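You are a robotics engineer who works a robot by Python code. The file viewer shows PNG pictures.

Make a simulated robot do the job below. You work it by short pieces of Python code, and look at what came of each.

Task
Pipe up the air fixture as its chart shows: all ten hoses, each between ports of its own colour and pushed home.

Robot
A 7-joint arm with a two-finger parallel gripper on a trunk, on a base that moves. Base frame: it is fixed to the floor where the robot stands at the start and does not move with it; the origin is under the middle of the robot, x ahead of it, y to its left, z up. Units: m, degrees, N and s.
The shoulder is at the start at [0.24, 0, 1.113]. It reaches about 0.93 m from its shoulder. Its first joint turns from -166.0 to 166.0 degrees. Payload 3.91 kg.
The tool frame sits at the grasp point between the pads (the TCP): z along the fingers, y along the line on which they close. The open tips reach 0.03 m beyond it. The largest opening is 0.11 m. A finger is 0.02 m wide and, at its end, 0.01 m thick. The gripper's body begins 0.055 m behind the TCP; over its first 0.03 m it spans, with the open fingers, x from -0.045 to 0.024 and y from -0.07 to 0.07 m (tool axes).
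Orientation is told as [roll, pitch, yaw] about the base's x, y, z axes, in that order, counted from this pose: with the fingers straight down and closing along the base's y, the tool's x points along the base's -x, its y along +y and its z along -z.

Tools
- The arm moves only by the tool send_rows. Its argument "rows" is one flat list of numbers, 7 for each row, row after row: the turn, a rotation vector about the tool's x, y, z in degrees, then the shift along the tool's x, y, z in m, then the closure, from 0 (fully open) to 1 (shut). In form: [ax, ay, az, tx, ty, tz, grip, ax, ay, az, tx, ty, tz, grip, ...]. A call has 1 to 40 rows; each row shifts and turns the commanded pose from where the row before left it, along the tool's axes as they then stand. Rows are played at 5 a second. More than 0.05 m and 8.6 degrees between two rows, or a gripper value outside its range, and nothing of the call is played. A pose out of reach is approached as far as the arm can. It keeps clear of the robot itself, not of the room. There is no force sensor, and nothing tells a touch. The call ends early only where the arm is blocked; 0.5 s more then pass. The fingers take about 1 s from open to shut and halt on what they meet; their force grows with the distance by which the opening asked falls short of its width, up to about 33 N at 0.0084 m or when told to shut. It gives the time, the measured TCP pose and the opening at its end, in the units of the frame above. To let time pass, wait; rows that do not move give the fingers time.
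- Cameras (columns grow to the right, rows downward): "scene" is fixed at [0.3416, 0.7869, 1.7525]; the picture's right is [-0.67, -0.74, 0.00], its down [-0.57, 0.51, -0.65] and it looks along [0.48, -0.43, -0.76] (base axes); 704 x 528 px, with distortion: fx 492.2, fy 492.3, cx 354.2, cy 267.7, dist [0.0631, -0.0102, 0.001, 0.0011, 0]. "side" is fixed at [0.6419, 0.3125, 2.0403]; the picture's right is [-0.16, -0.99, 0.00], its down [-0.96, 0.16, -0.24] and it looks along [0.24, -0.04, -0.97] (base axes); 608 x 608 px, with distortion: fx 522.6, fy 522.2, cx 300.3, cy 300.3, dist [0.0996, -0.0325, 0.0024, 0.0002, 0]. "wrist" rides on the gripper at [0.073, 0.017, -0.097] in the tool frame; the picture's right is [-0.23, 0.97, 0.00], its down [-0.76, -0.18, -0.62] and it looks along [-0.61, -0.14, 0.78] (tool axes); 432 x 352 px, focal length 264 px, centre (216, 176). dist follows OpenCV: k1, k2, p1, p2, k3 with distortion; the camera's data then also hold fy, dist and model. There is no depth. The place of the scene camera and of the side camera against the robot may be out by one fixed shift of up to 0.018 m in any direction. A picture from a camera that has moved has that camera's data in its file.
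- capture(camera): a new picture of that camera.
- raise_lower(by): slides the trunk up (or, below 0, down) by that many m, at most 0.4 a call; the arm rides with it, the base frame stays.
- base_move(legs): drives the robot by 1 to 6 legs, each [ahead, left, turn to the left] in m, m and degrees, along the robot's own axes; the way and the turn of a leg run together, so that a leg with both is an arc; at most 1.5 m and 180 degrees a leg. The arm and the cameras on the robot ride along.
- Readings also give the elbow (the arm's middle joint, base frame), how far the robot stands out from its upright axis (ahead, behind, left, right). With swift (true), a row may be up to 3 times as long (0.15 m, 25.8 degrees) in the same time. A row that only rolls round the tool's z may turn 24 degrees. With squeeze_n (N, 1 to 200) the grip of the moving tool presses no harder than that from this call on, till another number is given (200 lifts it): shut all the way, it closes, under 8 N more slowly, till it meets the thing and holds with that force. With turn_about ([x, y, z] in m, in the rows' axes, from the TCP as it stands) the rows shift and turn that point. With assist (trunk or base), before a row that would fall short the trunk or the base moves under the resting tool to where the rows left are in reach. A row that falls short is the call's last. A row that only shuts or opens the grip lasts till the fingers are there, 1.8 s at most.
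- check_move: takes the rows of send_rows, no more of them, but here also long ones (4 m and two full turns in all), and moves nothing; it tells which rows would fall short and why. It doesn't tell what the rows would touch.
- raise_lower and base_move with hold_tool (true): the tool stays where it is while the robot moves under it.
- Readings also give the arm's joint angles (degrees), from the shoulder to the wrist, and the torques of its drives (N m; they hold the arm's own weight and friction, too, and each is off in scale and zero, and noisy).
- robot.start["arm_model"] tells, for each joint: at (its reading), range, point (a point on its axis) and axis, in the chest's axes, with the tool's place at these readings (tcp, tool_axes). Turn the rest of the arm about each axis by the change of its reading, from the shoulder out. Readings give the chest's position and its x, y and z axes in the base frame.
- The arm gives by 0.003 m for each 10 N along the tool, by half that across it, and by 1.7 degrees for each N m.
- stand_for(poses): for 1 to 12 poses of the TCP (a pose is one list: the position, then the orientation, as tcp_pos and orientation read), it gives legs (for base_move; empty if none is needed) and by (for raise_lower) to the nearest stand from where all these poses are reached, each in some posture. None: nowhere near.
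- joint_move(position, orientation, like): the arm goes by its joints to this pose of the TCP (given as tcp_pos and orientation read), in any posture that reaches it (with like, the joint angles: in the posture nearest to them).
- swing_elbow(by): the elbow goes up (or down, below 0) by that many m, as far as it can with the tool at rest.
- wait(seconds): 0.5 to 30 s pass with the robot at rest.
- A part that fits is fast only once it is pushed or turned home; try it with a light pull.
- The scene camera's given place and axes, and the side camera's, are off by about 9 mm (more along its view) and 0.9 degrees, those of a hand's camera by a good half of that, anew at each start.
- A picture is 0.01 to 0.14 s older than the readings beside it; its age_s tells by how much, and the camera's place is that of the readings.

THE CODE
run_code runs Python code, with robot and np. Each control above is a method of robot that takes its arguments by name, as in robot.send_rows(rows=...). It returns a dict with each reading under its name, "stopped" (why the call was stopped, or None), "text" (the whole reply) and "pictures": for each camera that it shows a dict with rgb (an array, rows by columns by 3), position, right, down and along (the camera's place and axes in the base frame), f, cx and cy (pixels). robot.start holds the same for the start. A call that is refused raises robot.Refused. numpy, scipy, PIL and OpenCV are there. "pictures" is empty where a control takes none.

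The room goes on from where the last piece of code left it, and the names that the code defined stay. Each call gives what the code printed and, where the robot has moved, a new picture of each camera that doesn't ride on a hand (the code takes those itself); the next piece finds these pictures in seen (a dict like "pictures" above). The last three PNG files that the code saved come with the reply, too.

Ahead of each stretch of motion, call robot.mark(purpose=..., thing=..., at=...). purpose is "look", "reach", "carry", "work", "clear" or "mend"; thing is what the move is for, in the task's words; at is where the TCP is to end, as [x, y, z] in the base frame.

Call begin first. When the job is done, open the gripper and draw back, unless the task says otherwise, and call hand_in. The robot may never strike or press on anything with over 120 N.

Request:
begin()

```text
The code runs in /workdir/runs/start0.
time_s: 0.0
tcp_pos: [0.4211, 0.2453, 1.1066]
orientation: [0.0, 0.1, 0.0]
finger_gap: 0.1099
joint angles: [-114.7, 91.8, 54.0, 130.6, -116.7, -115.2, -22.5]
joint torques: [-0.18, 14.67, -6.12, -4.48, 0.12, -0.07, 0.09]
elbow: [0.1172, 0.3388, 1.1462]
trunk travel left (down, up): [-0.628, 0.055]
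robot x, y, heading: [0.0009, 0.0001, -0.1]
stands out: [0.471, 0.34, 0.409, 0.34]
chest position: [0.1395, 0.0009, 1.1128]
chest axes: [[1.0, 0.0, 0.0], [0.0, 1.0, 0.0], [0.0, 0.0, 1.0]]
at 0 s; pictures: scene, side
```

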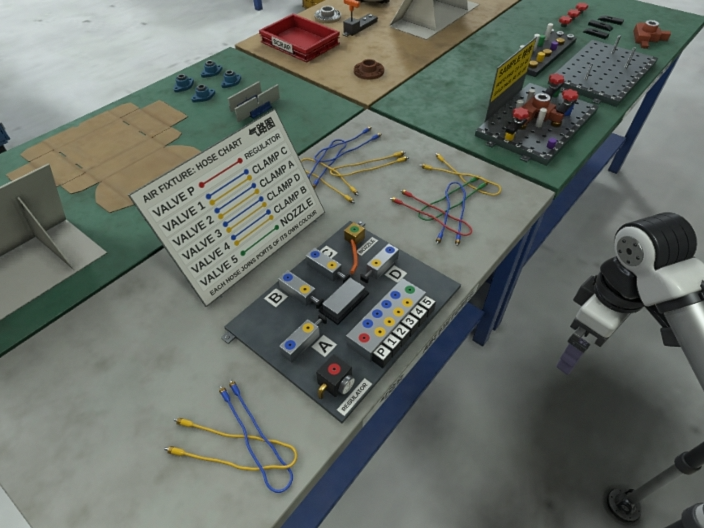

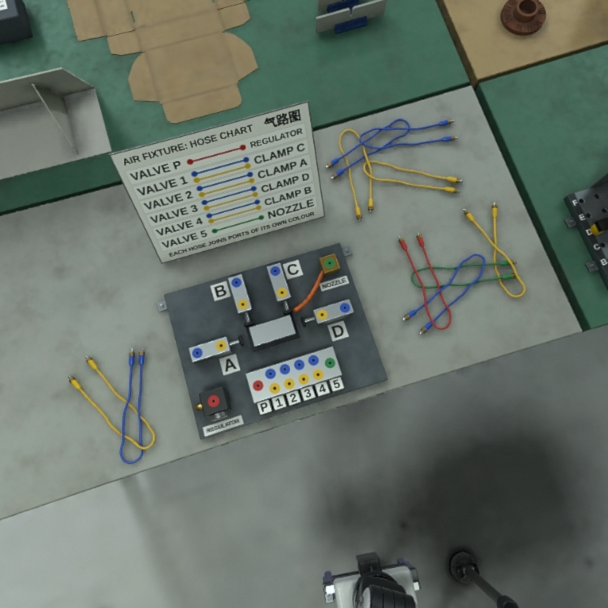

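```python
import json, os
from PIL import Image
print({k:(v if k!='pictures' else list(v.keys())) for k,v in robot.start.items()})
for k,p in robot.start['pictures'].items():
    print(k,{a:b for a,b in p.items() if a!='rgb'})
def crop(p,x0,y0,x1,y1,s,name):
    im=Image.fromarray(p['rgb'][y0:y1,x0:x1]).resize((int((x1-x0)*s),int((y1-y0)*s)),Image.LANCZOS); im.save(name)
S=robot.start['pictures']
crop(S['side'],100,90,400,450,3.5,'a.png')
crop(S['scene'],120,100,480,430,3.2,'b.png')
w=robot.capture(camera='wrist')
print(w.keys()); print({a:b for a,b in w['pictures']['wrist'].items() if a!='rgb'})
crop(w['pictures']['wrist'],0,0,432,352,2,'c.png')
print(os.listdir('.'))
```

```text
{'stopped': None, 'text': 'time_s: 0.0\ntcp_pos: [0.4211, 0.2453, 1.1066]\norientation: [0.0, 0.1, 0.0]\nfinger_gap: 0.1099\njoint angles: [-114.7, 91.8, 54.0, 130.6, -116.7, -115.2, -22.5]\njoint torques: [-0.18, 14.67, -6.12, -4.48, 0.12, -0.07, 0.09]\nelbow: [0.1172, 0.3388, 1.1462]\ntrunk travel left (down, up): [-0.628, 0.055]\nrobot x, y, heading: [0.0009, 0.0001, -0.1]\nstands out: [0.471, 0.34, 0.409, 0.34]\nchest position: [0.1395, 0.0009, 1.1128]\nchest axes: [[1.0, 0.0, 0.0], [0.0, 1.0, 0.0], [0.0, 0.0, 1.0]]', 'time_s': 0.0, 'tcp_pos': [0.4211, 0.2453, 1.1066], 'orientation': [0.0, 0.1, 0.0], 'finger_gap': 0.1099, 'joint angles': [-114.7, 91.8, 54.0, 130.6, -116.7, -115.2, -22.5], 'joint torques': [-0.18, 14.67, -6.12, -4.48, 0.12, -0.07, 0.09], 'elbow': [0.1172, 0.3388, 1.1462], 'trunk travel left (down, up)': [-0.628, 0.055], 'robot x, y, heading': [0.0009, 0.0001, -0.1], 'stands out': [0.471, 0.34, 0.409, 0.34], 'chest position': [0.1395, 0.0009, 1.1128], 'chest axes': [[1.0, 0.0, 0.0], [0.0, 1.0, 0.0], [0.0, 0.0, 1.0]], 'pictures': ['scene', 'wrist', 'side'], 'arm_model': {'at':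 [-114.74, 91.82, 53.99, 130.62, -116.71, -115.17, -22.51], 'range': [[-164.0, 164.0], [-66.0, 124.0], [-147.0, 147.0], [2.0, 147.0], [-164.0, 164.0], [-115.0, 115.0], [-172.0, 172.0]], 'point': [[0.1, 0.0, 0.1], [0.1, 0.0, 0.0], [0.0548, 0.098, 0.0034], [-0.0244, 0.3381, 0.0322], [0.0777, 0.3299, 0.0955], [0.2824, 0.2449, 0.1996], [0.2824, 0.2449, 0.1296]], 'axis': [[0.0, 0.0, -1.0], [0.9082, 0.4186, 0.0], [-0.4183, 0.9077, 0.0317], [0.5232, 0.2694, -0.8085], [0.8359, -0.3469, 0.4254], [-0.3833, -0.9236, 0.0001], [0.0001, -0.0001, -1.0]], 'slides': [False, False, False, False, False, False, False], 'tcp': [0.2824, 0.2449, -0.0054], 'tool_axes': [[-1.0, 0.0005, -0.0001], [0.0005, 1.0, -0.0001], [0.0001, -0.0001, -1.0]]}}
scene {'position': array([0.3416, 0.7869, 1.7525]), 'right': array([-0.6705, -0.7419,  0.    ]), 'down': array([-0.5661,  0.5116, -0.6464]), 'along': array([ 0.4796, -0.4334, -0.763 ]), 'f': 492.2, 'cx': 354.2, 'cy': 267.7, 'fy': 492.3, 'dist': array([ 0.0631, -0.0102,  0.001 ,  0.0011,  0.    ]), 'model': 'radial', 'age_s': 0.025}
wrist {'position': array([0.3503, 0.262 , 1.2057]), 'right': array([ 0.2267,  0.9739, -0.0013]), 'down': array([ 0.7616, -0.1765,  0.6236]), 'along': array([ 0.6071, -0.1424, -0.7818]), 'f': 264.1, 'cx': 216.0, 'cy': 176.0, 'age_s': 0.027}
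side {'position': array([0.6419, 0.3125, 2.0403]), 'right': array([-0.1648, -0.9863,  0.    ]), 'down': array([-0.9565,  0.1598, -0.2439]), 'along': array([ 0.2405, -0.0402, -0.9698]), 'f': 522.6, 'cx': 300.3, 'cy': 300.3, 'fy': 522.2, 'dist': array([ 0.0996, -0.0325,  0.0024,  0.0002,  0.    ]), 'model': 'radial', 'age_s': 0.048}
dict_keys(['stopped', 'text', 'taken', 'pictures'])
{'position': array([0.3503, 0.262 , 1.2057]), 'right': array([ 0.2267,  0.9739, -0.0013]), 'down': array([ 0.7616, -0.1765,  0.6236]), 'along': array([ 0.6071, -0.1424, -0.7818]), 'f': 264.1, 'cx': 216.0, 'cy': 176.0, 'age_s': 0.027}
['now.json', '.link', '.new', 'a.png', '.mark', 'c.png', '.shown', 'printed.txt', 'pics', 'b.png']
at 0 s; pictures: a.png, b.png, c.png
```

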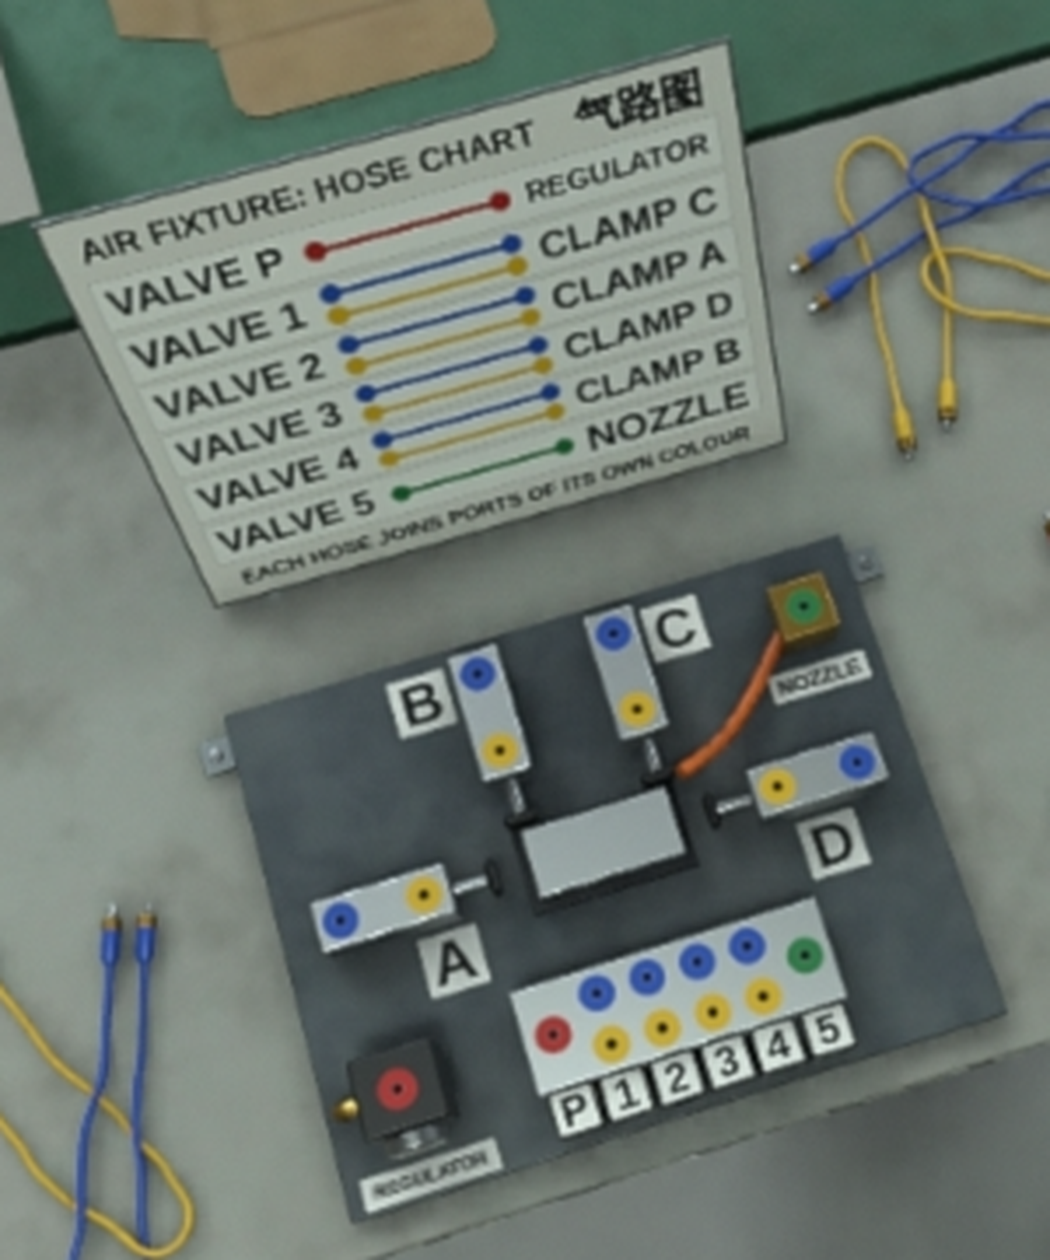

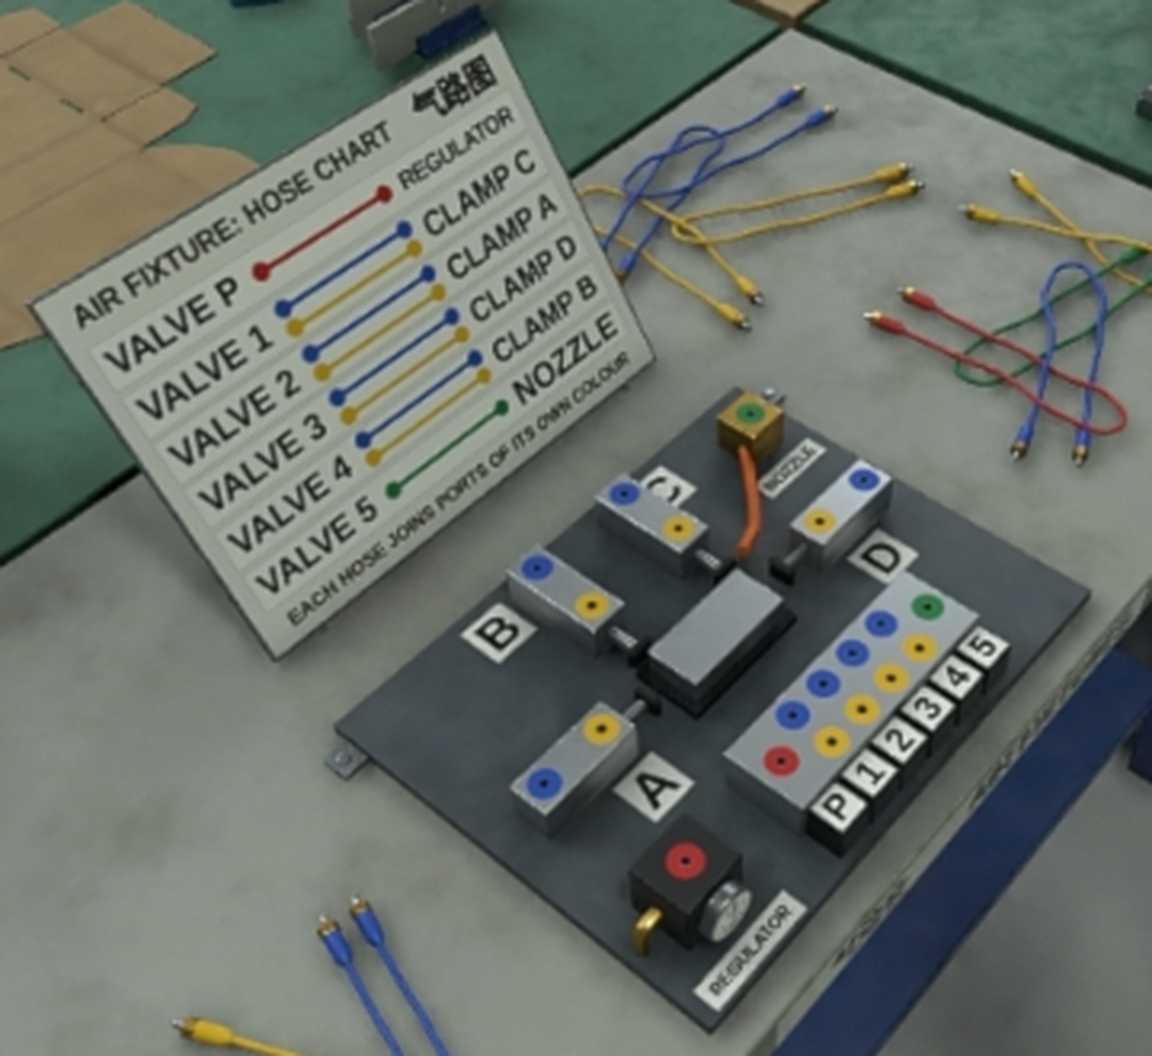

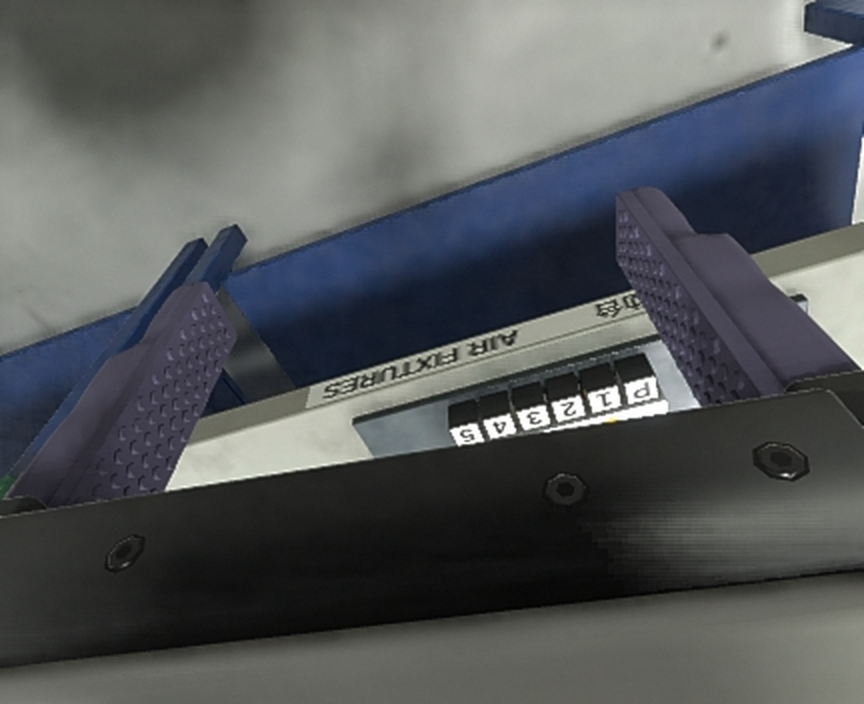

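```python
def avg(cam,n=6):
    ps=[robot.capture(camera=cam)['pictures'][cam] for i in range(n)]
    p=dict(ps[0]); p['rgb']=np.mean([q['rgb'].astype(float) for q in ps],0).round().astype(np.uint8)
    print(cam,np.std([q['rgb'].astype(float) for q in ps],0).mean())
    return p
A0={c:avg(c) for c in ['side','scene']}
crop(A0['side'],315,105,535,345,5,'a.png')
crop(A0['scene'],290,115,510,255,5.5,'b.png')
crop(A0['side'],55,335,175,475,7,'c.png')
```

```text
side 0.6685072556232998
scene 0.6634089709999551
at 0 s; pictures: a.png, b.png, c.png
```

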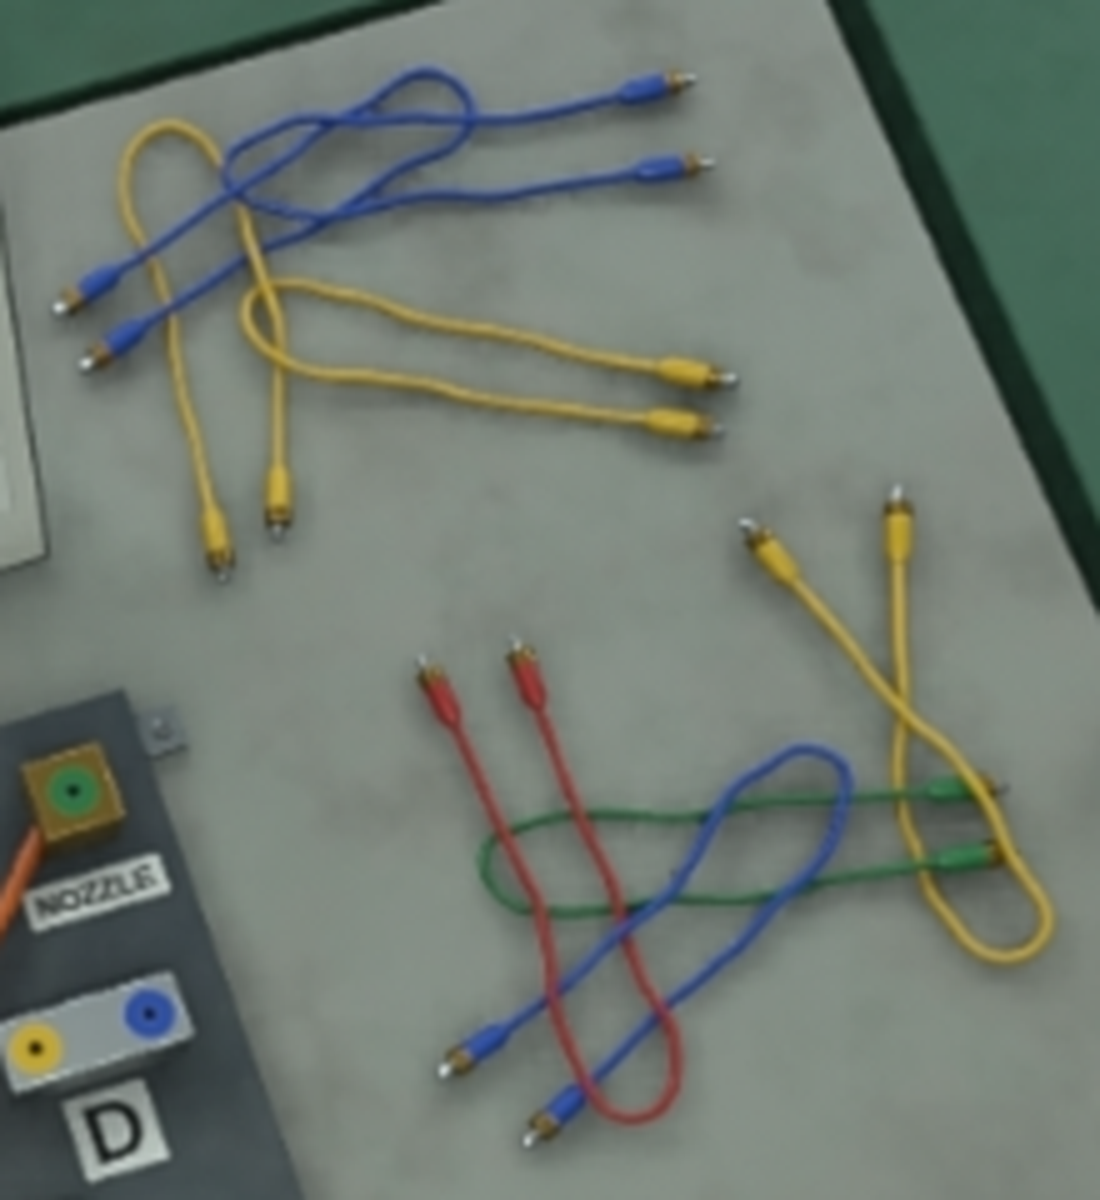

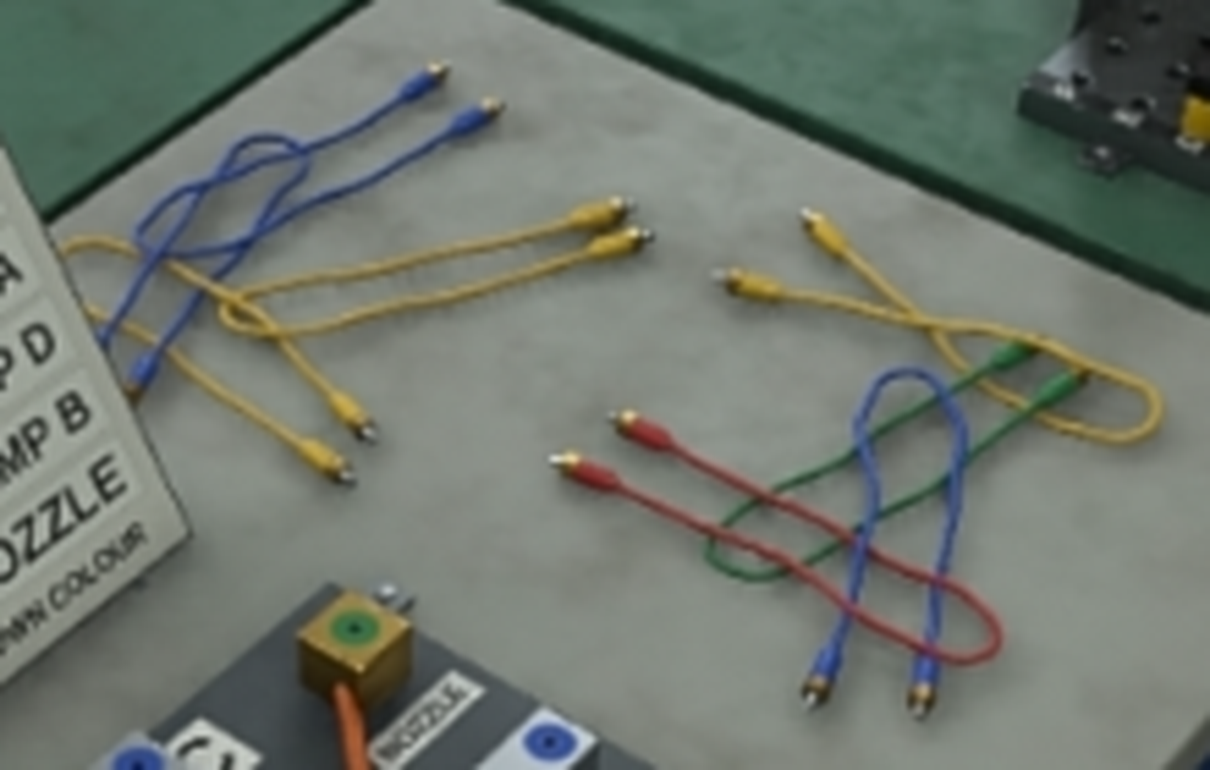

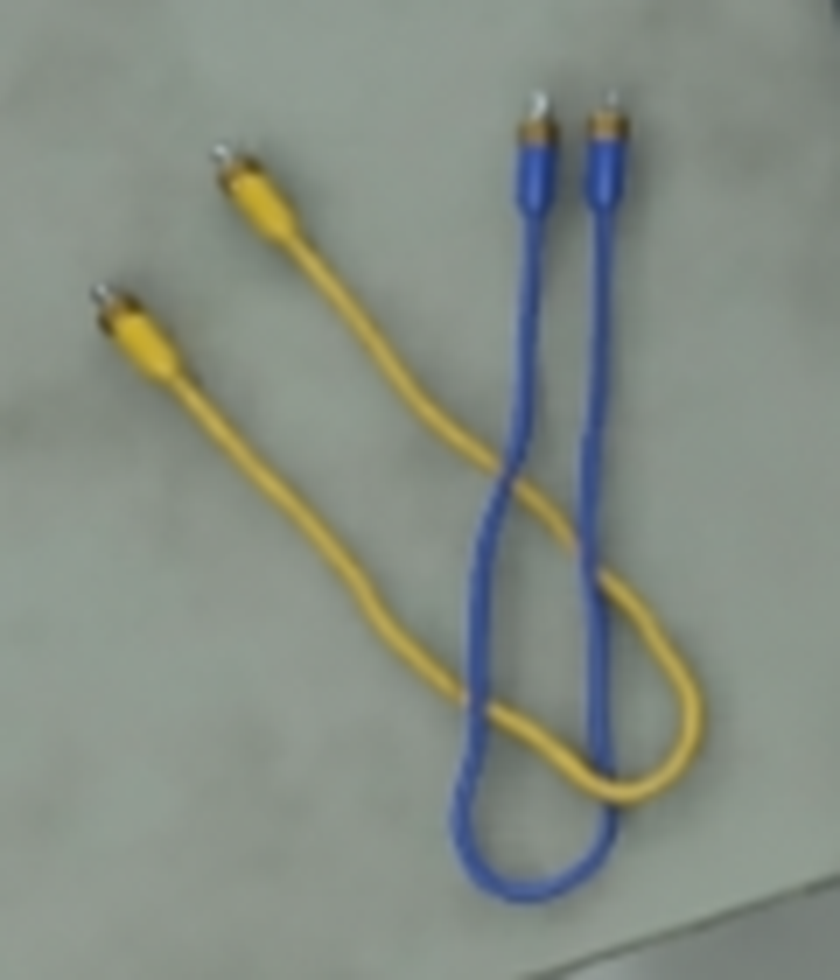

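```python
lib = r'''
import numpy as np, cv2
from PIL import Image, ImageDraw
from scipy.spatial.transform import Rotation as Rot
from scipy.optimize import least_squares
np.set_printoptions(precision=4,suppress=True,linewidth=160)
def camK(p):
    return np.array([[p['f'],0,p['cx']],[0,p.get('fy',p['f']),p['cy']],[0,0,1.]]), np.array(p.get('dist',np.zeros(5)),float)
def camR(p):
    M=np.array([p['right'],p['down'],p['along']],float).T
    u,s,vt=np.linalg.svd(M); return u@vt
def ray(p,uv):
    K,d=camK(p); n=cv2.undistortPoints(np.array(uv,float).reshape(-1,1,2),K,d).reshape(-1,2)
    v=np.c_[n,np.ones(len(n))]@camR(p).T
    v/=np.linalg.norm(v,axis=1)[:,None]
    return v[0] if np.ndim(uv)==1 else v
def proj(p,X):
    K,d=camK(p); Xc=(np.array(X,float).reshape(-1,3)-p['position'])@camR(p)
    uv=cv2.projectPoints(Xc,np.zeros(3),np.zeros(3),K,d)[0].reshape(-1,2)
    return uv[0] if np.ndim(X)==1 else uv
def onz(p,uv,z):
    v=ray(p,uv); o=np.array(p['position'])
    t=(z-o[2])/v[...,2]
    return o+v*np.array(t)[...,None]
def tri(obs):
    A=np.zeros((3,3));b=np.zeros(3)
    for p,uv in obs:
        v=ray(p,uv); M=np.eye(3)-np.outer(v,v); A+=M;b+=M@p['position']
    X=np.linalg.solve(A,b)
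    return X,[proj(p,X)-np.array(uv) for p,uv in obs]
def crop(p,x0,y0,x1,y1,s,name=None):
    im=Image.fromarray(p['rgb']).crop((int(x0),int(y0),int(x1),int(y1))).resize((int((x1-x0)*s),int((y1-y0)*s)),Image.LANCZOS)
    if name: im.save(name)
    return im
def uc(u,v,x0,y0,s): return np.array([u/s+x0-0.5,v/s+y0-0.5])
'''
open('lib.py','w').write(lib); exec(lib)
sd={'P':(553,1034),'1b':(597,993),'2b':(647,977),'3b':(697,961),'4b':(747,945),'5':(805,955),'1y':(611,1044),'2y':(662,1028),'3y':(713,1012),'4y':(763,996),
'R':(397,1089),'Ab':(340,920),'Ay':(424,894),'Bb':(477,673),'By':(499,750),'Cb':(613,633),'Cy':(637,709),'Db':(857,762),'Dy':(777,787),'N':(803,606)}
sc={'P':(781,761),'1b':(792,715),'2b':(822,684),'3b':(852,653),'4b':(881,623),'5':(927,606),'1y':(831,741),'2y':(861,709),'3y':(891,678),'4y':(919,648),
'R':(685,861),'Ab':(543,784),'Ay':(601,729),'Bb':(537,568),'By':(591,605),'Cb':(624,493),'Cy':(678,528),'Db':(864,480),'Dy':(819,521),'N':(750,413)}
def refine(p,uv,col,r=9):
    img=p['rgb'].astype(float); u,v=int(round(uv[0])),int(round(uv[1]))
    for it in range(2):
        sub=img[v-r:v+r+1,u-r:u+r+1]; R,G,B=sub[...,0],sub[...,1],sub[...,2]
        w={'b':B-(R+G)/2,'y':(R+G)/2-B,'r':R-(G+B)/2,'g':G-R}[col]
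        yy,xx=np.mgrid[-r:r+1,-r:r+1]
        m=np.hypot(xx+u-uv[0],yy+v-uv[1])<7.2
        hi=np.percentile(w[m],80); w=np.clip((w-0.3*hi)/(0.5*hi),0,1)*m
        w[np.hypot(xx+u-uv[0],yy+v-uv[1])<2.5]=1
        uv=np.array([(w*xx).sum()/w.sum()+u,(w*yy).sum()/w.sum()+v])
    return uv
colof=lambda k:{'P':'r','R':'r','5':'g','N':'g'}.get(k,k[-1])
PU={}
for k in sd:
    a=uc(*sd[k],100,90,3.5); b=uc(*sc[k],120,100,3.2)
    a2=refine(A0['side'],a,colof(k)); b2=refine(A0['scene'],b,colof(k))
    if k=='N': a2,b2=a,b
    PU[k]=(a2,b2)
    X,e=tri([(A0['side'],a2),(A0['scene'],b2)])
    print(k,X,np.round(e,1).tolist(),a2-a,b2-b)
# plugs
for nm,a,b in [('red1',uc(423,660,315,105,5),uc(552,460,290,115,5.5)),('red1back',uc(452,720,315,105,5),uc(617,483,290,115,5.5)),('blue',uc(442,1072,315,105,5),uc(810,705,290,115,5.5)),('bfar',uc(693,79,315,105,5),uc(452,65,290,115,5.5)),('yl',uc(97,290,55,335,7),uc(175,1024,120,100,3.2)),('bl',uc(540,95,55,335,7),uc(322,917,120,100,3.2))]:
    print(nm,tri([(A0['side'],a),(A0['scene'],b)]))
```

```text
P [0.7567 0.3888 0.8419] [[1.1, 1.1], [-1.6, -0.4]] [0.1099 0.2797] [0.0858 0.1316]
1b [0.7787 0.3572 0.8413] [[1.0, 1.1], [-1.5, -0.4]] [-0.0426  0.0676] [0.2977 0.1367]
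2b [0.7833 0.3235 0.8418] [[1.0, 1.0], [-1.4, -0.3]] [0.0273 0.1728] [ 0.3976 -0.0065]
3b [0.7881 0.2895 0.8419] [[0.9, 1.0], [-1.3, -0.3]] [0.129  0.2218] [0.2405 0.1183]
4b [0.793  0.2557 0.8418] [[0.9, 0.9], [-1.2, -0.3]] [0.0678 0.3335] [0.0853 0.3292]
5 [0.7808 0.2195 0.842 ] [[0.8, 0.9], [-1.1, -0.3]] [0.0486 0.174 ] [0.256  0.3616]
1y [0.7446 0.3526 0.842 ] [[1.0, 1.1], [-1.5, -0.4]] [0.2352 0.1039] [0.3423 0.3529]
2y [0.7494 0.3187 0.8423] [[1.0, 1.0], [-1.4, -0.3]] [0.1703 0.0664] [0.3766 0.21  ]
3y [0.7541 0.2849 0.8424] [[0.9, 1.0], [-1.3, -0.3]] [0.0245 0.0908] [0.1464 0.1401]
4y [0.759  0.251  0.8421] [[0.9, 0.9], [-1.2, -0.3]] [0.1104 0.1168] [0.2456 0.1263]
R [0.7384 0.4896 0.8536] [[1.3, 1.3], [-1.9, -0.5]] [0.1476 0.0314] [0.1896 0.0477]
Ab [0.8545 0.516  0.8347] [[1.2, 1.1], [-1.8, -0.5]] [0.2296 0.1799] [ 0.4613 -0.0692]
Ay [0.8624 0.4602 0.835 ] [[1.1, 1.1], [-1.6, -0.4]] [0.05   0.3065] [0.2433 0.0492]
Bb [1.0087 0.4051 0.8329] [[1.0, 0.9], [-1.3, -0.4]] [0.2304 0.2934] [0.1487 0.0077]
By [0.9523 0.3974 0.8339] [[1.0, 1.0], [-1.4, -0.4]] [0.3519 0.1693] [0.3709 0.2175]
Cb [1.0222 0.3092 0.8331] [[0.9, 0.8], [-1.1, -0.3]] [0.195  0.2487] [0.1682 0.3664]
Cy [0.9658 0.3015 0.834 ] [[0.9, 0.8], [-1.1, -0.3]] [0.1198 0.1295] [0.1954 0.2694]
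Db [0.9047 0.161  0.8357] [[0.7, 0.7], [-0.9, -0.2]] [0.0901 0.0739] [0.0233 0.0188]
Dy [0.8967 0.217  0.8359] [[0.7, 0.7], [-0.9, -0.2]] [ 0.2078 -0.0454] [0.2603 0.2405]
N [1.0204 0.1774 0.8352] [[0.6, 0.6], [-0.8, -0.2]] [0. 0.] [0. 0.]
red1 (array([ 1.0749, -0.0143,  0.7895]), [array([0.2525, 0.2459]), array([-0.2985, -0.0715])])
red1back (array([ 1.0376, -0.0218,  0.7944]), [array([0.8516, 0.8441]), array([-1.0188, -0.2412])])
blue (array([0.8627, 0.0221, 0.7944]), [array([0.4759, 0.4906]), array([-0.6081, -0.1267])])
bfar (array([ 1.3705, -0.2206,  0.7906]), [array([0.2941, 0.2883]), array([-0.3129, -0.0866])])
yl (array([0.8413, 0.7811, 0.8877]), [array([1.9503, 1.3519]), array([-2.7649, -0.5884])])
bl (array([0.8988, 0.6735, 0.789 ]), [array([1.7461, 1.3904]), array([-2.4436, -0.5996])])
at 0 s; pictures: none, as the robot has not moved
```

```python
sdp=A0['side']; scp=A0['scene']
for uv in [(0,520),(300,423),(583,330),(472,86),(0,214)]: print('side table',uv,onz(sdp,uv,0.785))
for uv in [(275,527),(555,193),(367,109)]: print('scene table',uv,onz(scp,uv,0.785))
print('foot',onz(sdp,(462,566),0.02),onz(scp,(622,503),0.02))
for uv in [(160,263),(324,216),(110,153),(308,101)]: print('chart',onz(sdp,uv,0.79))
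print('chart top',tri([(sdp,(110,153)),(scp,(129,195))]),tri([(sdp,(308,101)),(scp,(274,110))]))
print('chart bot',tri([(sdp,(162,263)),(scp,(206,306))]),tri([(sdp,(324,216)),(scp,(324,212))]))
print('plate',[tri([(sdp,uc(*a,100,90,3.5)),(scp,uc(*b,120,100,3.2))])[0] for a,b in [((225,716),(335,725)),((353,1220),(710,1020)),((1006,1012),(1090,592)),((838,537),(737,388))]])
print('labels',[tri([(sdp,uc(*a,100,90,3.5)),(scp,uc(*b,120,100,3.2))])[0] for a,b in [((576,1110),(837,808)),((828,1030),(985,645)),((605,845),(717,625))]])
wp=robot.start['pictures']['wrist']
for z in [0.1,0.15,0.2,0.25,0.3,0.4,0.6]:
    print(z,onz(wp,(120,135),z),onz(wp,(430,25),z),onz(scp,(480,310),z),onz(scp,(305,527),z))
crop(scp,440,180,704,528,3.2,'a.png')
crop(sdp,280,500,608,608,3.5,'b.png')
```

```text
side table (0, 520) [0.5784 0.9808 0.785 ]
side table (300, 423) [0.6632 0.3096 0.785 ]
side table (583, 330) [ 0.7712 -0.3916  0.785 ]
side table (472, 86) [ 1.4658 -0.2943  0.785 ]
side table (0, 214) [1.2989 0.9667 0.785 ]
scene table (275, 527) [0.6001 0.7415 0.785 ]
scene table (555, 193) [ 0.7693 -0.3887  0.785 ]
scene table (367, 109) [ 1.4624 -0.2864  0.785 ]
foot [ 0.1233 -0.1643  0.02  ] [ 0.1194 -0.1714  0.02  ]
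chart [1.1046 0.59   0.79  ]
chart [1.1622 0.1639 0.79  ]
chart [1.4252 0.6845 0.79  ]
chart [1.4956 0.1489 0.79  ]
chart top (array([1.2626, 0.6059, 1.0444]), [array([1.5817, 1.1818]), array([-1.8105, -0.66  ])]) (array([1.3217, 0.1811, 1.0429]), [array([0.4782, 0.4694]), array([-0.523 , -0.2031])])
chart bot (array([1.1036, 0.5842, 0.7836]), [array([1.0608, 0.8394]), array([-1.3597, -0.372 ])]) (array([1.1631, 0.1624, 0.7849]), [array([0.4212, 0.4016]), array([-0.5066, -0.1452])])
plate [array([1.019 , 0.5856, 0.7929]), array([0.6652, 0.5343, 0.8077]), array([0.7272, 0.0909, 0.801 ]), array([1.0802, 0.1388, 0.7951])]
labels [array([0.7084, 0.3821, 0.834 ]), array([0.7309, 0.2133, 0.8404]), array([0.8781, 0.3382, 0.8299])]
0.1 [ 0.8621 -0.3286  0.1   ] [0.6952 0.9876 0.1   ] [ 0.8683 -0.381   0.1   ] [0.7222 0.6429 0.1   ]
0.15 [ 0.8389 -0.3019  0.15  ] [0.6796 0.9548 0.15  ] [ 0.8524 -0.3457  0.15  ] [0.7107 0.6473 0.15  ]
0.2 [ 0.8158 -0.2752  0.2   ] [0.664 0.922 0.2  ] [ 0.8365 -0.3104  0.2   ] [0.6992 0.6516 0.2   ]
0.25 [ 0.7927 -0.2485  0.25  ] [0.6484 0.8892 0.25  ] [ 0.8205 -0.275   0.25  ] [0.6877 0.656  0.25  ]
0.3 [ 0.7695 -0.2218  0.3   ] [0.6328 0.8564 0.3   ] [ 0.8046 -0.2397  0.3   ] [0.6762 0.6603 0.3   ]
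0.4 [ 0.7232 -0.1683  0.4   ] [0.6016 0.7908 0.4   ] [ 0.7727 -0.169   0.4   ] [0.6531 0.6691 0.4   ]
0.6 [ 0.6307 -0.0615  0.6   ] [0.5392 0.6595 0.6   ] [ 0.709  -0.0277  0.6   ] [0.6071 0.6865 0.6   ]
at 0 s; pictures: a.png, b.png
```

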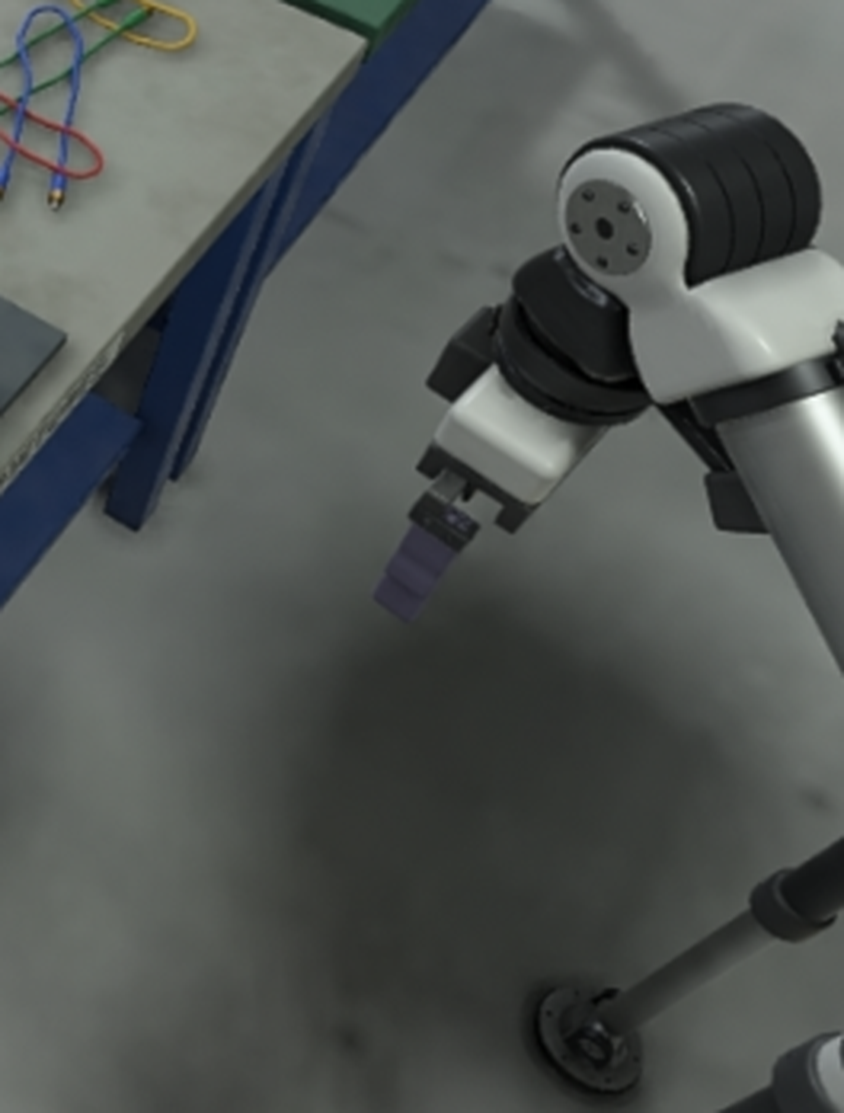

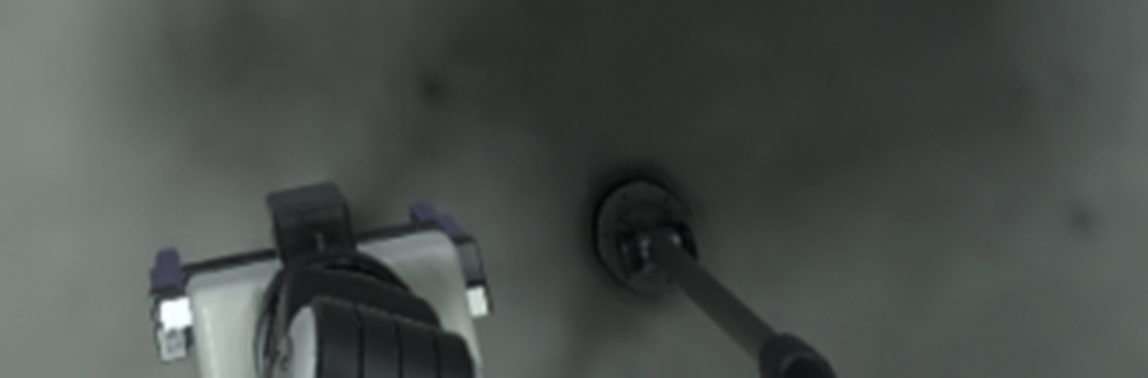

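```python
lib2 = r'''
AM=robot.start['arm_model']
JAT=np.array(AM['at']); JR=np.array(AM['range']); JP=np.array(AM['point']); JA=np.array(AM['axis']); JA=JA/np.linalg.norm(JA,axis=1)[:,None]
def orth(M):
    u,s,vt=np.linalg.svd(M); return u@vt
T0p=np.array(AM['tcp']); T0R=orth(np.array(AM['tool_axes']).T)
RD=np.diag([-1.,1,-1])
def ori2R(o): return Rot.from_euler('xyz',o,degrees=True).as_matrix()@RD
def R2ori(R): return Rot.from_matrix(R@RD).as_euler('xyz',degrees=True)
def rod(a,t):
    K=np.array([[0,-a[2],a[1]],[a[2],0,-a[0]],[-a[1],a[0],0]]); return np.eye(3)+np.sin(t)*K+(1-np.cos(t))*K@K
def Rz(d): return rod(np.array([0,0,1.]),np.radians(d))
def fk(q,full=False):
    R=np.eye(3);t=np.zeros(3);ps=[];ax=[]
    for i in range(7):
        p=R@JP[i]+t;a=R@JA[i];ps.append(p);ax.append(a)
        Q=rod(a,np.radians(q[i]-JAT[i])); R=Q@R; t=Q@(t-p)+p
    P=R@T0p+t; RR=R@T0R
    return (P,RR,np.array(ps),np.array(ax)) if full else (P,RR)
def jac(q):
    P,R,ps,ax=fk(q,True); return P,R,np.vstack([np.cross(ax,P-ps).T,ax.T])
def ik(P,R,q0,margin=3,it=60):
    q=np.array(q0,float); lo=JR[:,0]+margin; hi=JR[:,1]-margin; q=np.clip(q,lo,hi)
    for k in range(it):
        p,r,J=jac(q); e=np.r_[P-p,0.25*Rot.from_matrix(R@r.T).as_rotvec()]; J=J.copy(); J[3:]*=0.25
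        if np.linalg.norm(e)<2e-4: return q,True
        act=np.ones(7)
        for _ in range(3):
            Ja=J*act; dq=np.degrees(Ja.T@np.linalg.solve(Ja@Ja.T+1e-4*np.eye(6),e))
            bad=((q<=lo+1e-6)&(dq<0))|((q>=hi-1e-6)&(dq>0))
            if not bad.any(): break
            act[bad]=0
        m=np.abs(dq).max()
        if m>20: dq*=20/m
        q=np.clip(q+dq,lo,hi)
    return q,False
def chest(bx,by,h,z):
    R=Rz(h); return np.array([bx,by,0])+R@np.array([0.1395,0,0])+np.array([0,0,z]),R
def Rpick(yaw,phi):
    # plug points to yaw; fingers point phi below the horizontal; camera on top
    c,s=np.cos(np.radians(phi)),np.sin(np.radians(phi))
    z=np.array([c,0,-s]);x=np.array([s,0,c]);return Rz(yaw)@np.array([x,np.cross(z,x),z]).T
def Rins(yaw,phi):
    # fingers point toward yaw, phi off the vertical; camera below
    c,s=np.cos(np.radians(phi)),np.sin(np.radians(phi))
    z=np.array([s,0,-c]);x=np.array([-c,0,-s]);return Rz(yaw)@np.array([x,np.cross(z,x),z]).T
'''
open('lib2.py','w').write(lib2); exec(lib2)
print(np.linalg.norm(JP[3]-JP[1]),np.linalg.norm(JP[5]-JP[3]),np.linalg.norm(T0p-JP[5]))
print(fk(np.zeros(7),True))
# plugs: (tip, back) in crops
plg={'red1':((423,660),(455,722)),'red2':((514,640),(540,708)),'Br1':((442,1072),(507,1030)),'Br2':((527,1142),(585,1090)),'G1':((1005,790),(925,792)),'G2':((1012,850),(932,860)),
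'Yr1':((744,522),(797,582)),'Yr2':((897,487),(899,565)),'Bf1a':((694,79),(618,95)),'Bf1b':((712,162),(635,172)),'Bf2a':((57,308),(120,270)),'Bf2b':((84,366),(145,325)),
'Yf1a':((736,379),(657,369)),'Yf1b':((722,430),(645,418)),'Yf2a':((224,580),(211,502)),'Yf2b':((277,537),(279,462))}
PL={}
for k,(a,b) in plg.items(): PL[k]=(onz(sdp,uc(*a,315,105,5),0.792),onz(sdp,uc(*b,315,105,5),0.792))
for k,(a,b) in {'Yl1':((97,290),(180,380)),'Yl2':((218,150),(292,240)),'Bl1':((541,93),(534,220)),'Bl2':((611,92),(603,212))}.items(): PL[k]=(onz(sdp,uc(*a,55,335,7),0.792),onz(sdp,uc(*b,55,335,7),0.792))
for k,(a,b) in PL.items():
    d=a-b; print(k,(a+b)/2,'len %.3f yaw %.0f'%(np.linalg.norm(d),np.degrees(np.arctan2(d[1],d[0]))))
```

```text
0.36169574230283663 0.36171154253078514 0.205
(array([ 0.0999,  0.    , -0.925 ]), array([[-1.    , -0.0001,  0.    ],
       [-0.0001,  1.    ,  0.0001],
       [-0.    ,  0.0001, -1.    ]]), array([[ 0.1   ,  0.    ,  0.1   ],
       [ 0.1   ,  0.    ,  0.    ],
       [ 0.1   ,  0.    , -0.108 ],
       [ 0.1353,  0.0001, -0.36  ],
       [ 0.1   ,  0.    , -0.4751],
       [ 0.0999, -0.    , -0.72  ],
       [ 0.0999,  0.    , -0.79  ]]), array([[ 0.    ,  0.    , -1.    ],
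       [ 0.0001, -1.    ,  0.    ],
       [-0.0001, -0.0001, -1.    ],
       [ 0.0001, -1.    ,  0.    ],
       [-0.    ,  0.    , -1.    ],
       [ 0.0001, -1.    , -0.0001],
       [ 0.    ,  0.0001, -1.    ]]))
red1 [ 1.0572 -0.0177  0.792 ] len 0.036 yaw 14
red2 [ 1.0587 -0.063   0.792 ] len 0.038 yaw 7
Br1 [0.8722 0.0046 0.792 ] len 0.039 yaw 113
Br2 [ 0.8344 -0.0269  0.792 ] len 0.039 yaw 122
G1 [ 0.9622 -0.2602  0.792 ] len 0.039 yaw -98
G2 [ 0.9296 -0.255   0.792 ] len 0.039 yaw -92
Yr1 [ 1.1022 -0.1975  0.792 ] len 0.041 yaw 27
Yr2 [ 1.105  -0.2633  0.792 ] len 0.043 yaw -13
Bf1a [ 1.3696 -0.1994  0.792 ] len 0.041 yaw -87
Bf1b [ 1.3223 -0.1981  0.792 ] len 0.041 yaw -92
Bf2a [1.3063 0.1167 0.792 ] len 0.040 yaw 114
Bf2b [1.2722 0.109  0.792 ] len 0.040 yaw 116
Yf1a [ 1.2047 -0.1834  0.792 ] len 0.040 yaw -108
Yf1b [ 1.1786 -0.1706  0.792 ] len 0.039 yaw -110
Yf2a [1.1559 0.0767 0.792 ] len 0.043 yaw 178
Yf2b [1.1731 0.0418 0.792 ] len 0.042 yaw 167
Yl1 [0.8445 0.8117 0.792 ] len 0.043 yaw 36
Yl2 [0.8846 0.7718 0.792 ] len 0.041 yaw 33
Bl1 [0.8815 0.6789 0.792 ] len 0.043 yaw -8
Bl2 [0.879  0.6559 0.792 ] len 0.041 yaw -9
at 0 s; pictures: none, as the robot has not moved
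```

```python
PT={k:tri([(sdp,PU[k][0]),(scp,PU[k][1])])[0] for k in PU}
def wrap(a): return (a+180)%360-180
def sols(P,R,base,nsw=36):
    # analytic-like sweep: wrist point fixed; sweep the elbow round the shoulder-wrist line
    c,Rc=chest(*base); p=Rc.T@(P-c); r=Rc.T@R
    S=np.array([0.1,0,0]); W=p-0.205*r[:,2]; d=np.linalg.norm(W-S); L=0.3617
    if d>0.718: return []
    e=np.degrees(np.arctan2(0.0353,0.36)); inner=np.degrees(2*np.arcsin(d/2/L)); q4=180-inner+2*e
    out=[]
    n=(W-S)/d; a=np.cross(n,[0,0,1.]); a/=np.linalg.norm(a); b=np.cross(a,n)
    for q4 in [180-inner+2*e,180-inner-2*e]:
        # check by fk
        _,_,ps,_=fk([0,0,0,q4,0,0,0],True)
        if abs(np.linalg.norm(ps[5]-S)-d)<2e-3: break
    else: return []
    if not JR[3,0]<q4<JR[3,1]: return []
    _,R4,ps,ax=fk([0,0,0,q4,0,0,0],True); n0=(ps[5]-S)/d; e0=ps[3]-S; e0=e0-n0*(e0@n0); e0/=np.linalg.norm(e0)
    F0=np.array([n0,e0,np.cross(n0,e0)]).T
    for sw in np.arange(nsw)*360/nsw:
        e1=np.cos(np.radians(sw))*b+np.sin(np.radians(sw))*a
        M=np.array([n,e1,np.cross(n,e1)]).T@F0.T
        zy=Rot.from_matrix(M).as_euler('ZYZ',degrees=True)
        N=(M@R4).T@r
        wz=Rot.from_matrix(N).as_euler('ZYZ',degrees=True)
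        for s1 in (zy,[zy[0]+180,-zy[1],zy[2]+180]):
            for s2 in (wz,[wz[0]+180,-wz[1],wz[2]+180]):
                q=wrap(np.array([-s1[0],-s1[1],-s1[2],q4,s2[0],-s2[1],s2[2]]))
                m=np.minimum(q-JR[:,0],JR[:,1]-q).min()
                if m>0: out.append((sw,q,m))
    return out
# test
P,R=fk(JAT); c,Rc=chest(0,0,0,1.113)
o=sols(P+c,R,(0,0,0,1.113)); print(len(o))
for s in o[:3]: print(s, fk(s[1])[0]-P, Rot.from_matrix(fk(s[1])[1]@R.T).magnitude())
def basep(v,w,h=8,z=1.16): 
    p=Rz(8)@np.array([v,w,0]); return (p[0],p[1],h,z)
import warnings; warnings.filterwarnings('ignore')
for v,w in [(0.33,-0.3),(0.33,-0.15),(0.33,0),(0.33,0.2),(0.2,0.2),(0.2,0.4),(0.33,0.5)]:
    b=basep(v,w); s=''
    for k,(a,bk) in PL.items():
        d=a-bk; yaw=np.degrees(np.arctan2(d[1],d[0])); R=Rpick(yaw,42); o=sols((a+bk)/2-0.02*R[:,2],R,b,18)
        s+=' %s:%s'%(k,'%.0f'%max(x[2] for x in o) if o else '-')
    print(v,w,s); s=''
    for k,p in PT.items():
        R=Rins(8,42); o=sols(p+[0,0,0.03]-0.02*R[:,2],R,b,18)
        s+=' %s:%s'%(k,'%.0f'%max(x[2] for x in o) if o else '-')
    print('     ins',s)
```

```text
15
(np.float64(70.0), array([ 24.7911, 119.2647, -64.3601, 130.6303, 128.0988, -88.1723, 112.0313]), np.float64(4.735339014442047)) [-0.      0.0002 -0.0001] 0.00033308664103023444
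(np.float64(70.0), array([ 24.7911, 119.2647, -64.3601, 130.6303, -51.9012,  88.1723, -67.9687]), np.float64(4.735339014442047)) [-0.0001  0.0002  0.0001] 0.00022875532524800637
(np.float64(80.0), array([ 20.274 , 111.1498, -62.1027, 130.6303, 124.0886, -95.5185, 117.3831]), np.float64(12.850240446157386)) [-0.0001  0.0002 -0.0001] 0.00032299859301331506
0.33 -0.3  red1:22 red2:20 Br1:24 Br2:21 G1:34 G2:26 Yr1:25 Yr2:23 Bf1a:- Bf1b:- Bf2a:- Bf2b:- Yf1a:25 Yf1b:28 Yf2a:- Yf2b:- Yl1:- Yl2:- Bl1:- Bl2:-
     ins  P:43 1b:41 2b:37 3b:35 4b:33 5:28 1y:37 2y:34 3y:31 4y:28 R:41 Ab:- Ay:48 Bb:55 By:53 Cb:56 Cy:54 Db:25 Dy:34 N:38
0.33 -0.15  red1:19 red2:19 Br1:27 Br2:26 G1:34 G2:25 Yr1:38 Yr2:32 Bf1a:- Bf1b:- Bf2a:- Bf2b:- Yf1a:33 Yf1b:39 Yf2a:- Yf2b:- Yl1:- Yl2:- Bl1:- Bl2:-
     ins  P:30 1b:28 2b:22 3b:16 4b:11 5:4 1y:27 2y:20 3y:15 4y:9 R:37 Ab:50 Ay:48 Bb:54 By:46 Cb:38 Cy:31 Db:5 Dy:11 N:20
0.33 0  red1:27 red2:28 Br1:30 Br2:30 G1:44 G2:35 Yr1:59 Yr2:43 Bf1a:- Bf1b:- Bf2a:- Bf2b:- Yf1a:- Yf1b:30 Yf2a:- Yf2b:- Yl1:46 Yl2:55 Bl1:51 Bl2:55
     ins  P:8 1b:3 2b:- 3b:- 4b:- 5:- 1y:2 2y:- 3y:- 4y:- R:24 Ab:34 Ay:25 Bb:32 By:23 Cb:22 Cy:13 Db:- Dy:- N:12
0.33 0.2  red1:52 red2:52 Br1:21 Br2:21 G1:66 G2:52 Yr1:- Yr2:48 Bf1a:- Bf1b:- Bf2a:- Bf2b:- Yf1a:- Yf1b:- Yf2a:- Yf2b:- Yl1:37 Yl2:37 Bl1:45 Bl2:41
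     ins  P:- 1b:- 2b:- 3b:- 4b:- 5:- 1y:- 2y:- 3y:- 4y:- R:- Ab:6 Ay:- Bb:16 By:7 Cb:16 Cy:6 Db:3 Dy:- N:19
0.2 0.2  red1:56 red2:53 Br1:16 Br2:11 G1:29 G2:54 Yr1:- Yr2:- Bf1a:- Bf1b:- Bf2a:- Bf2b:- Yf1a:- Yf1b:- Yf2a:- Yf2b:- Yl1:49 Yl2:49 Bl1:63 Bl2:58
     ins  P:- 1b:- 2b:- 3b:- 4b:- 5:- 1y:- 2y:- 3y:- 4y:- R:4 Ab:23 Ay:19 Bb:40 By:29 Cb:40 Cy:29 Db:21 Dy:17 N:42
0.2 0.4  red1:- red2:- Br1:- Br2:- G1:- G2:- Yr1:- Yr2:- Bf1a:- Bf1b:- Bf2a:- Bf2b:- Yf1a:- Yf1b:- Yf2a:- Yf2b:- Yl1:37 Yl2:39 Bl1:32 Bl2:30
     ins  P:0 1b:5 2b:9 3b:12 4b:17 5:19 1y:1 2y:4 3y:8 4y:13 R:- Ab:14 Ay:15 Bb:44 By:33 Cb:52 Cy:41 Db:45 Dy:37 N:58
0.33 0.5  red1:- red2:- Br1:- Br2:- G1:- G2:- Yr1:- Yr2:- Bf1a:- Bf1b:- Bf2a:- Bf2b:- Yf1a:- Yf1b:- Yf2a:- Yf2b:- Yl1:11 Yl2:13 Bl1:11 Bl2:10
     ins  P:- 1b:5 2b:10 3b:15 4b:21 5:26 1y:3 2y:8 3y:14 4y:20 R:- Ab:- Ay:3 Bb:29 By:21 Cb:42 Cy:34 Db:46 Dy:37 N:55
at 0 s; pictures: none, as the robot has not moved
```

```python
print(tri([(sdp,uc(795,362,280,500,3.5)),(scp,uc(790,905,440,180,3.2))]))
print(tri([(sdp,uc(645,237,280,500,3.5)),(scp,uc(590,1040,440,180,3.2))]))
def pose(P,R): return [float(x) for x in list(P)+list(R2ori(R))]
for k in ['Bf2b','Bf1b','Yf2b','Yf1b']:
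    a,bk=PL[k]; d=a-bk; yaw=np.degrees(np.arctan2(d[1],d[0])); R=Rpick(yaw,42)
    try:
        r=robot.stand_for(poses=[pose((a+bk)/2-0.02*R[:,2],R)]); print(k,r['text'])
    except Exception as e: print(k,e)
crop(scp,540,200,704,400,6,'a.png')
crop(sdp,310,535,530,608,5,'b.png')
```

```text
(array([ 0.1161, -0.1692,  0.411 ]), [array([1.2908, 1.9705]), array([-2.3733, -0.6694])])
(array([ 0.1159, -0.1708,  0.0189]), [array([0.5631, 0.8376]), array([-1.0346, -0.3453])])
Bf2b legs: None
by: None
Bf1b legs: None
by: None
Yf2b legs: None
by: None
Yf1b legs: [[0.375, 0.0, 0.0]]
by: -0.1
at 0 s; pictures: scene, side, a.png, b.png
```

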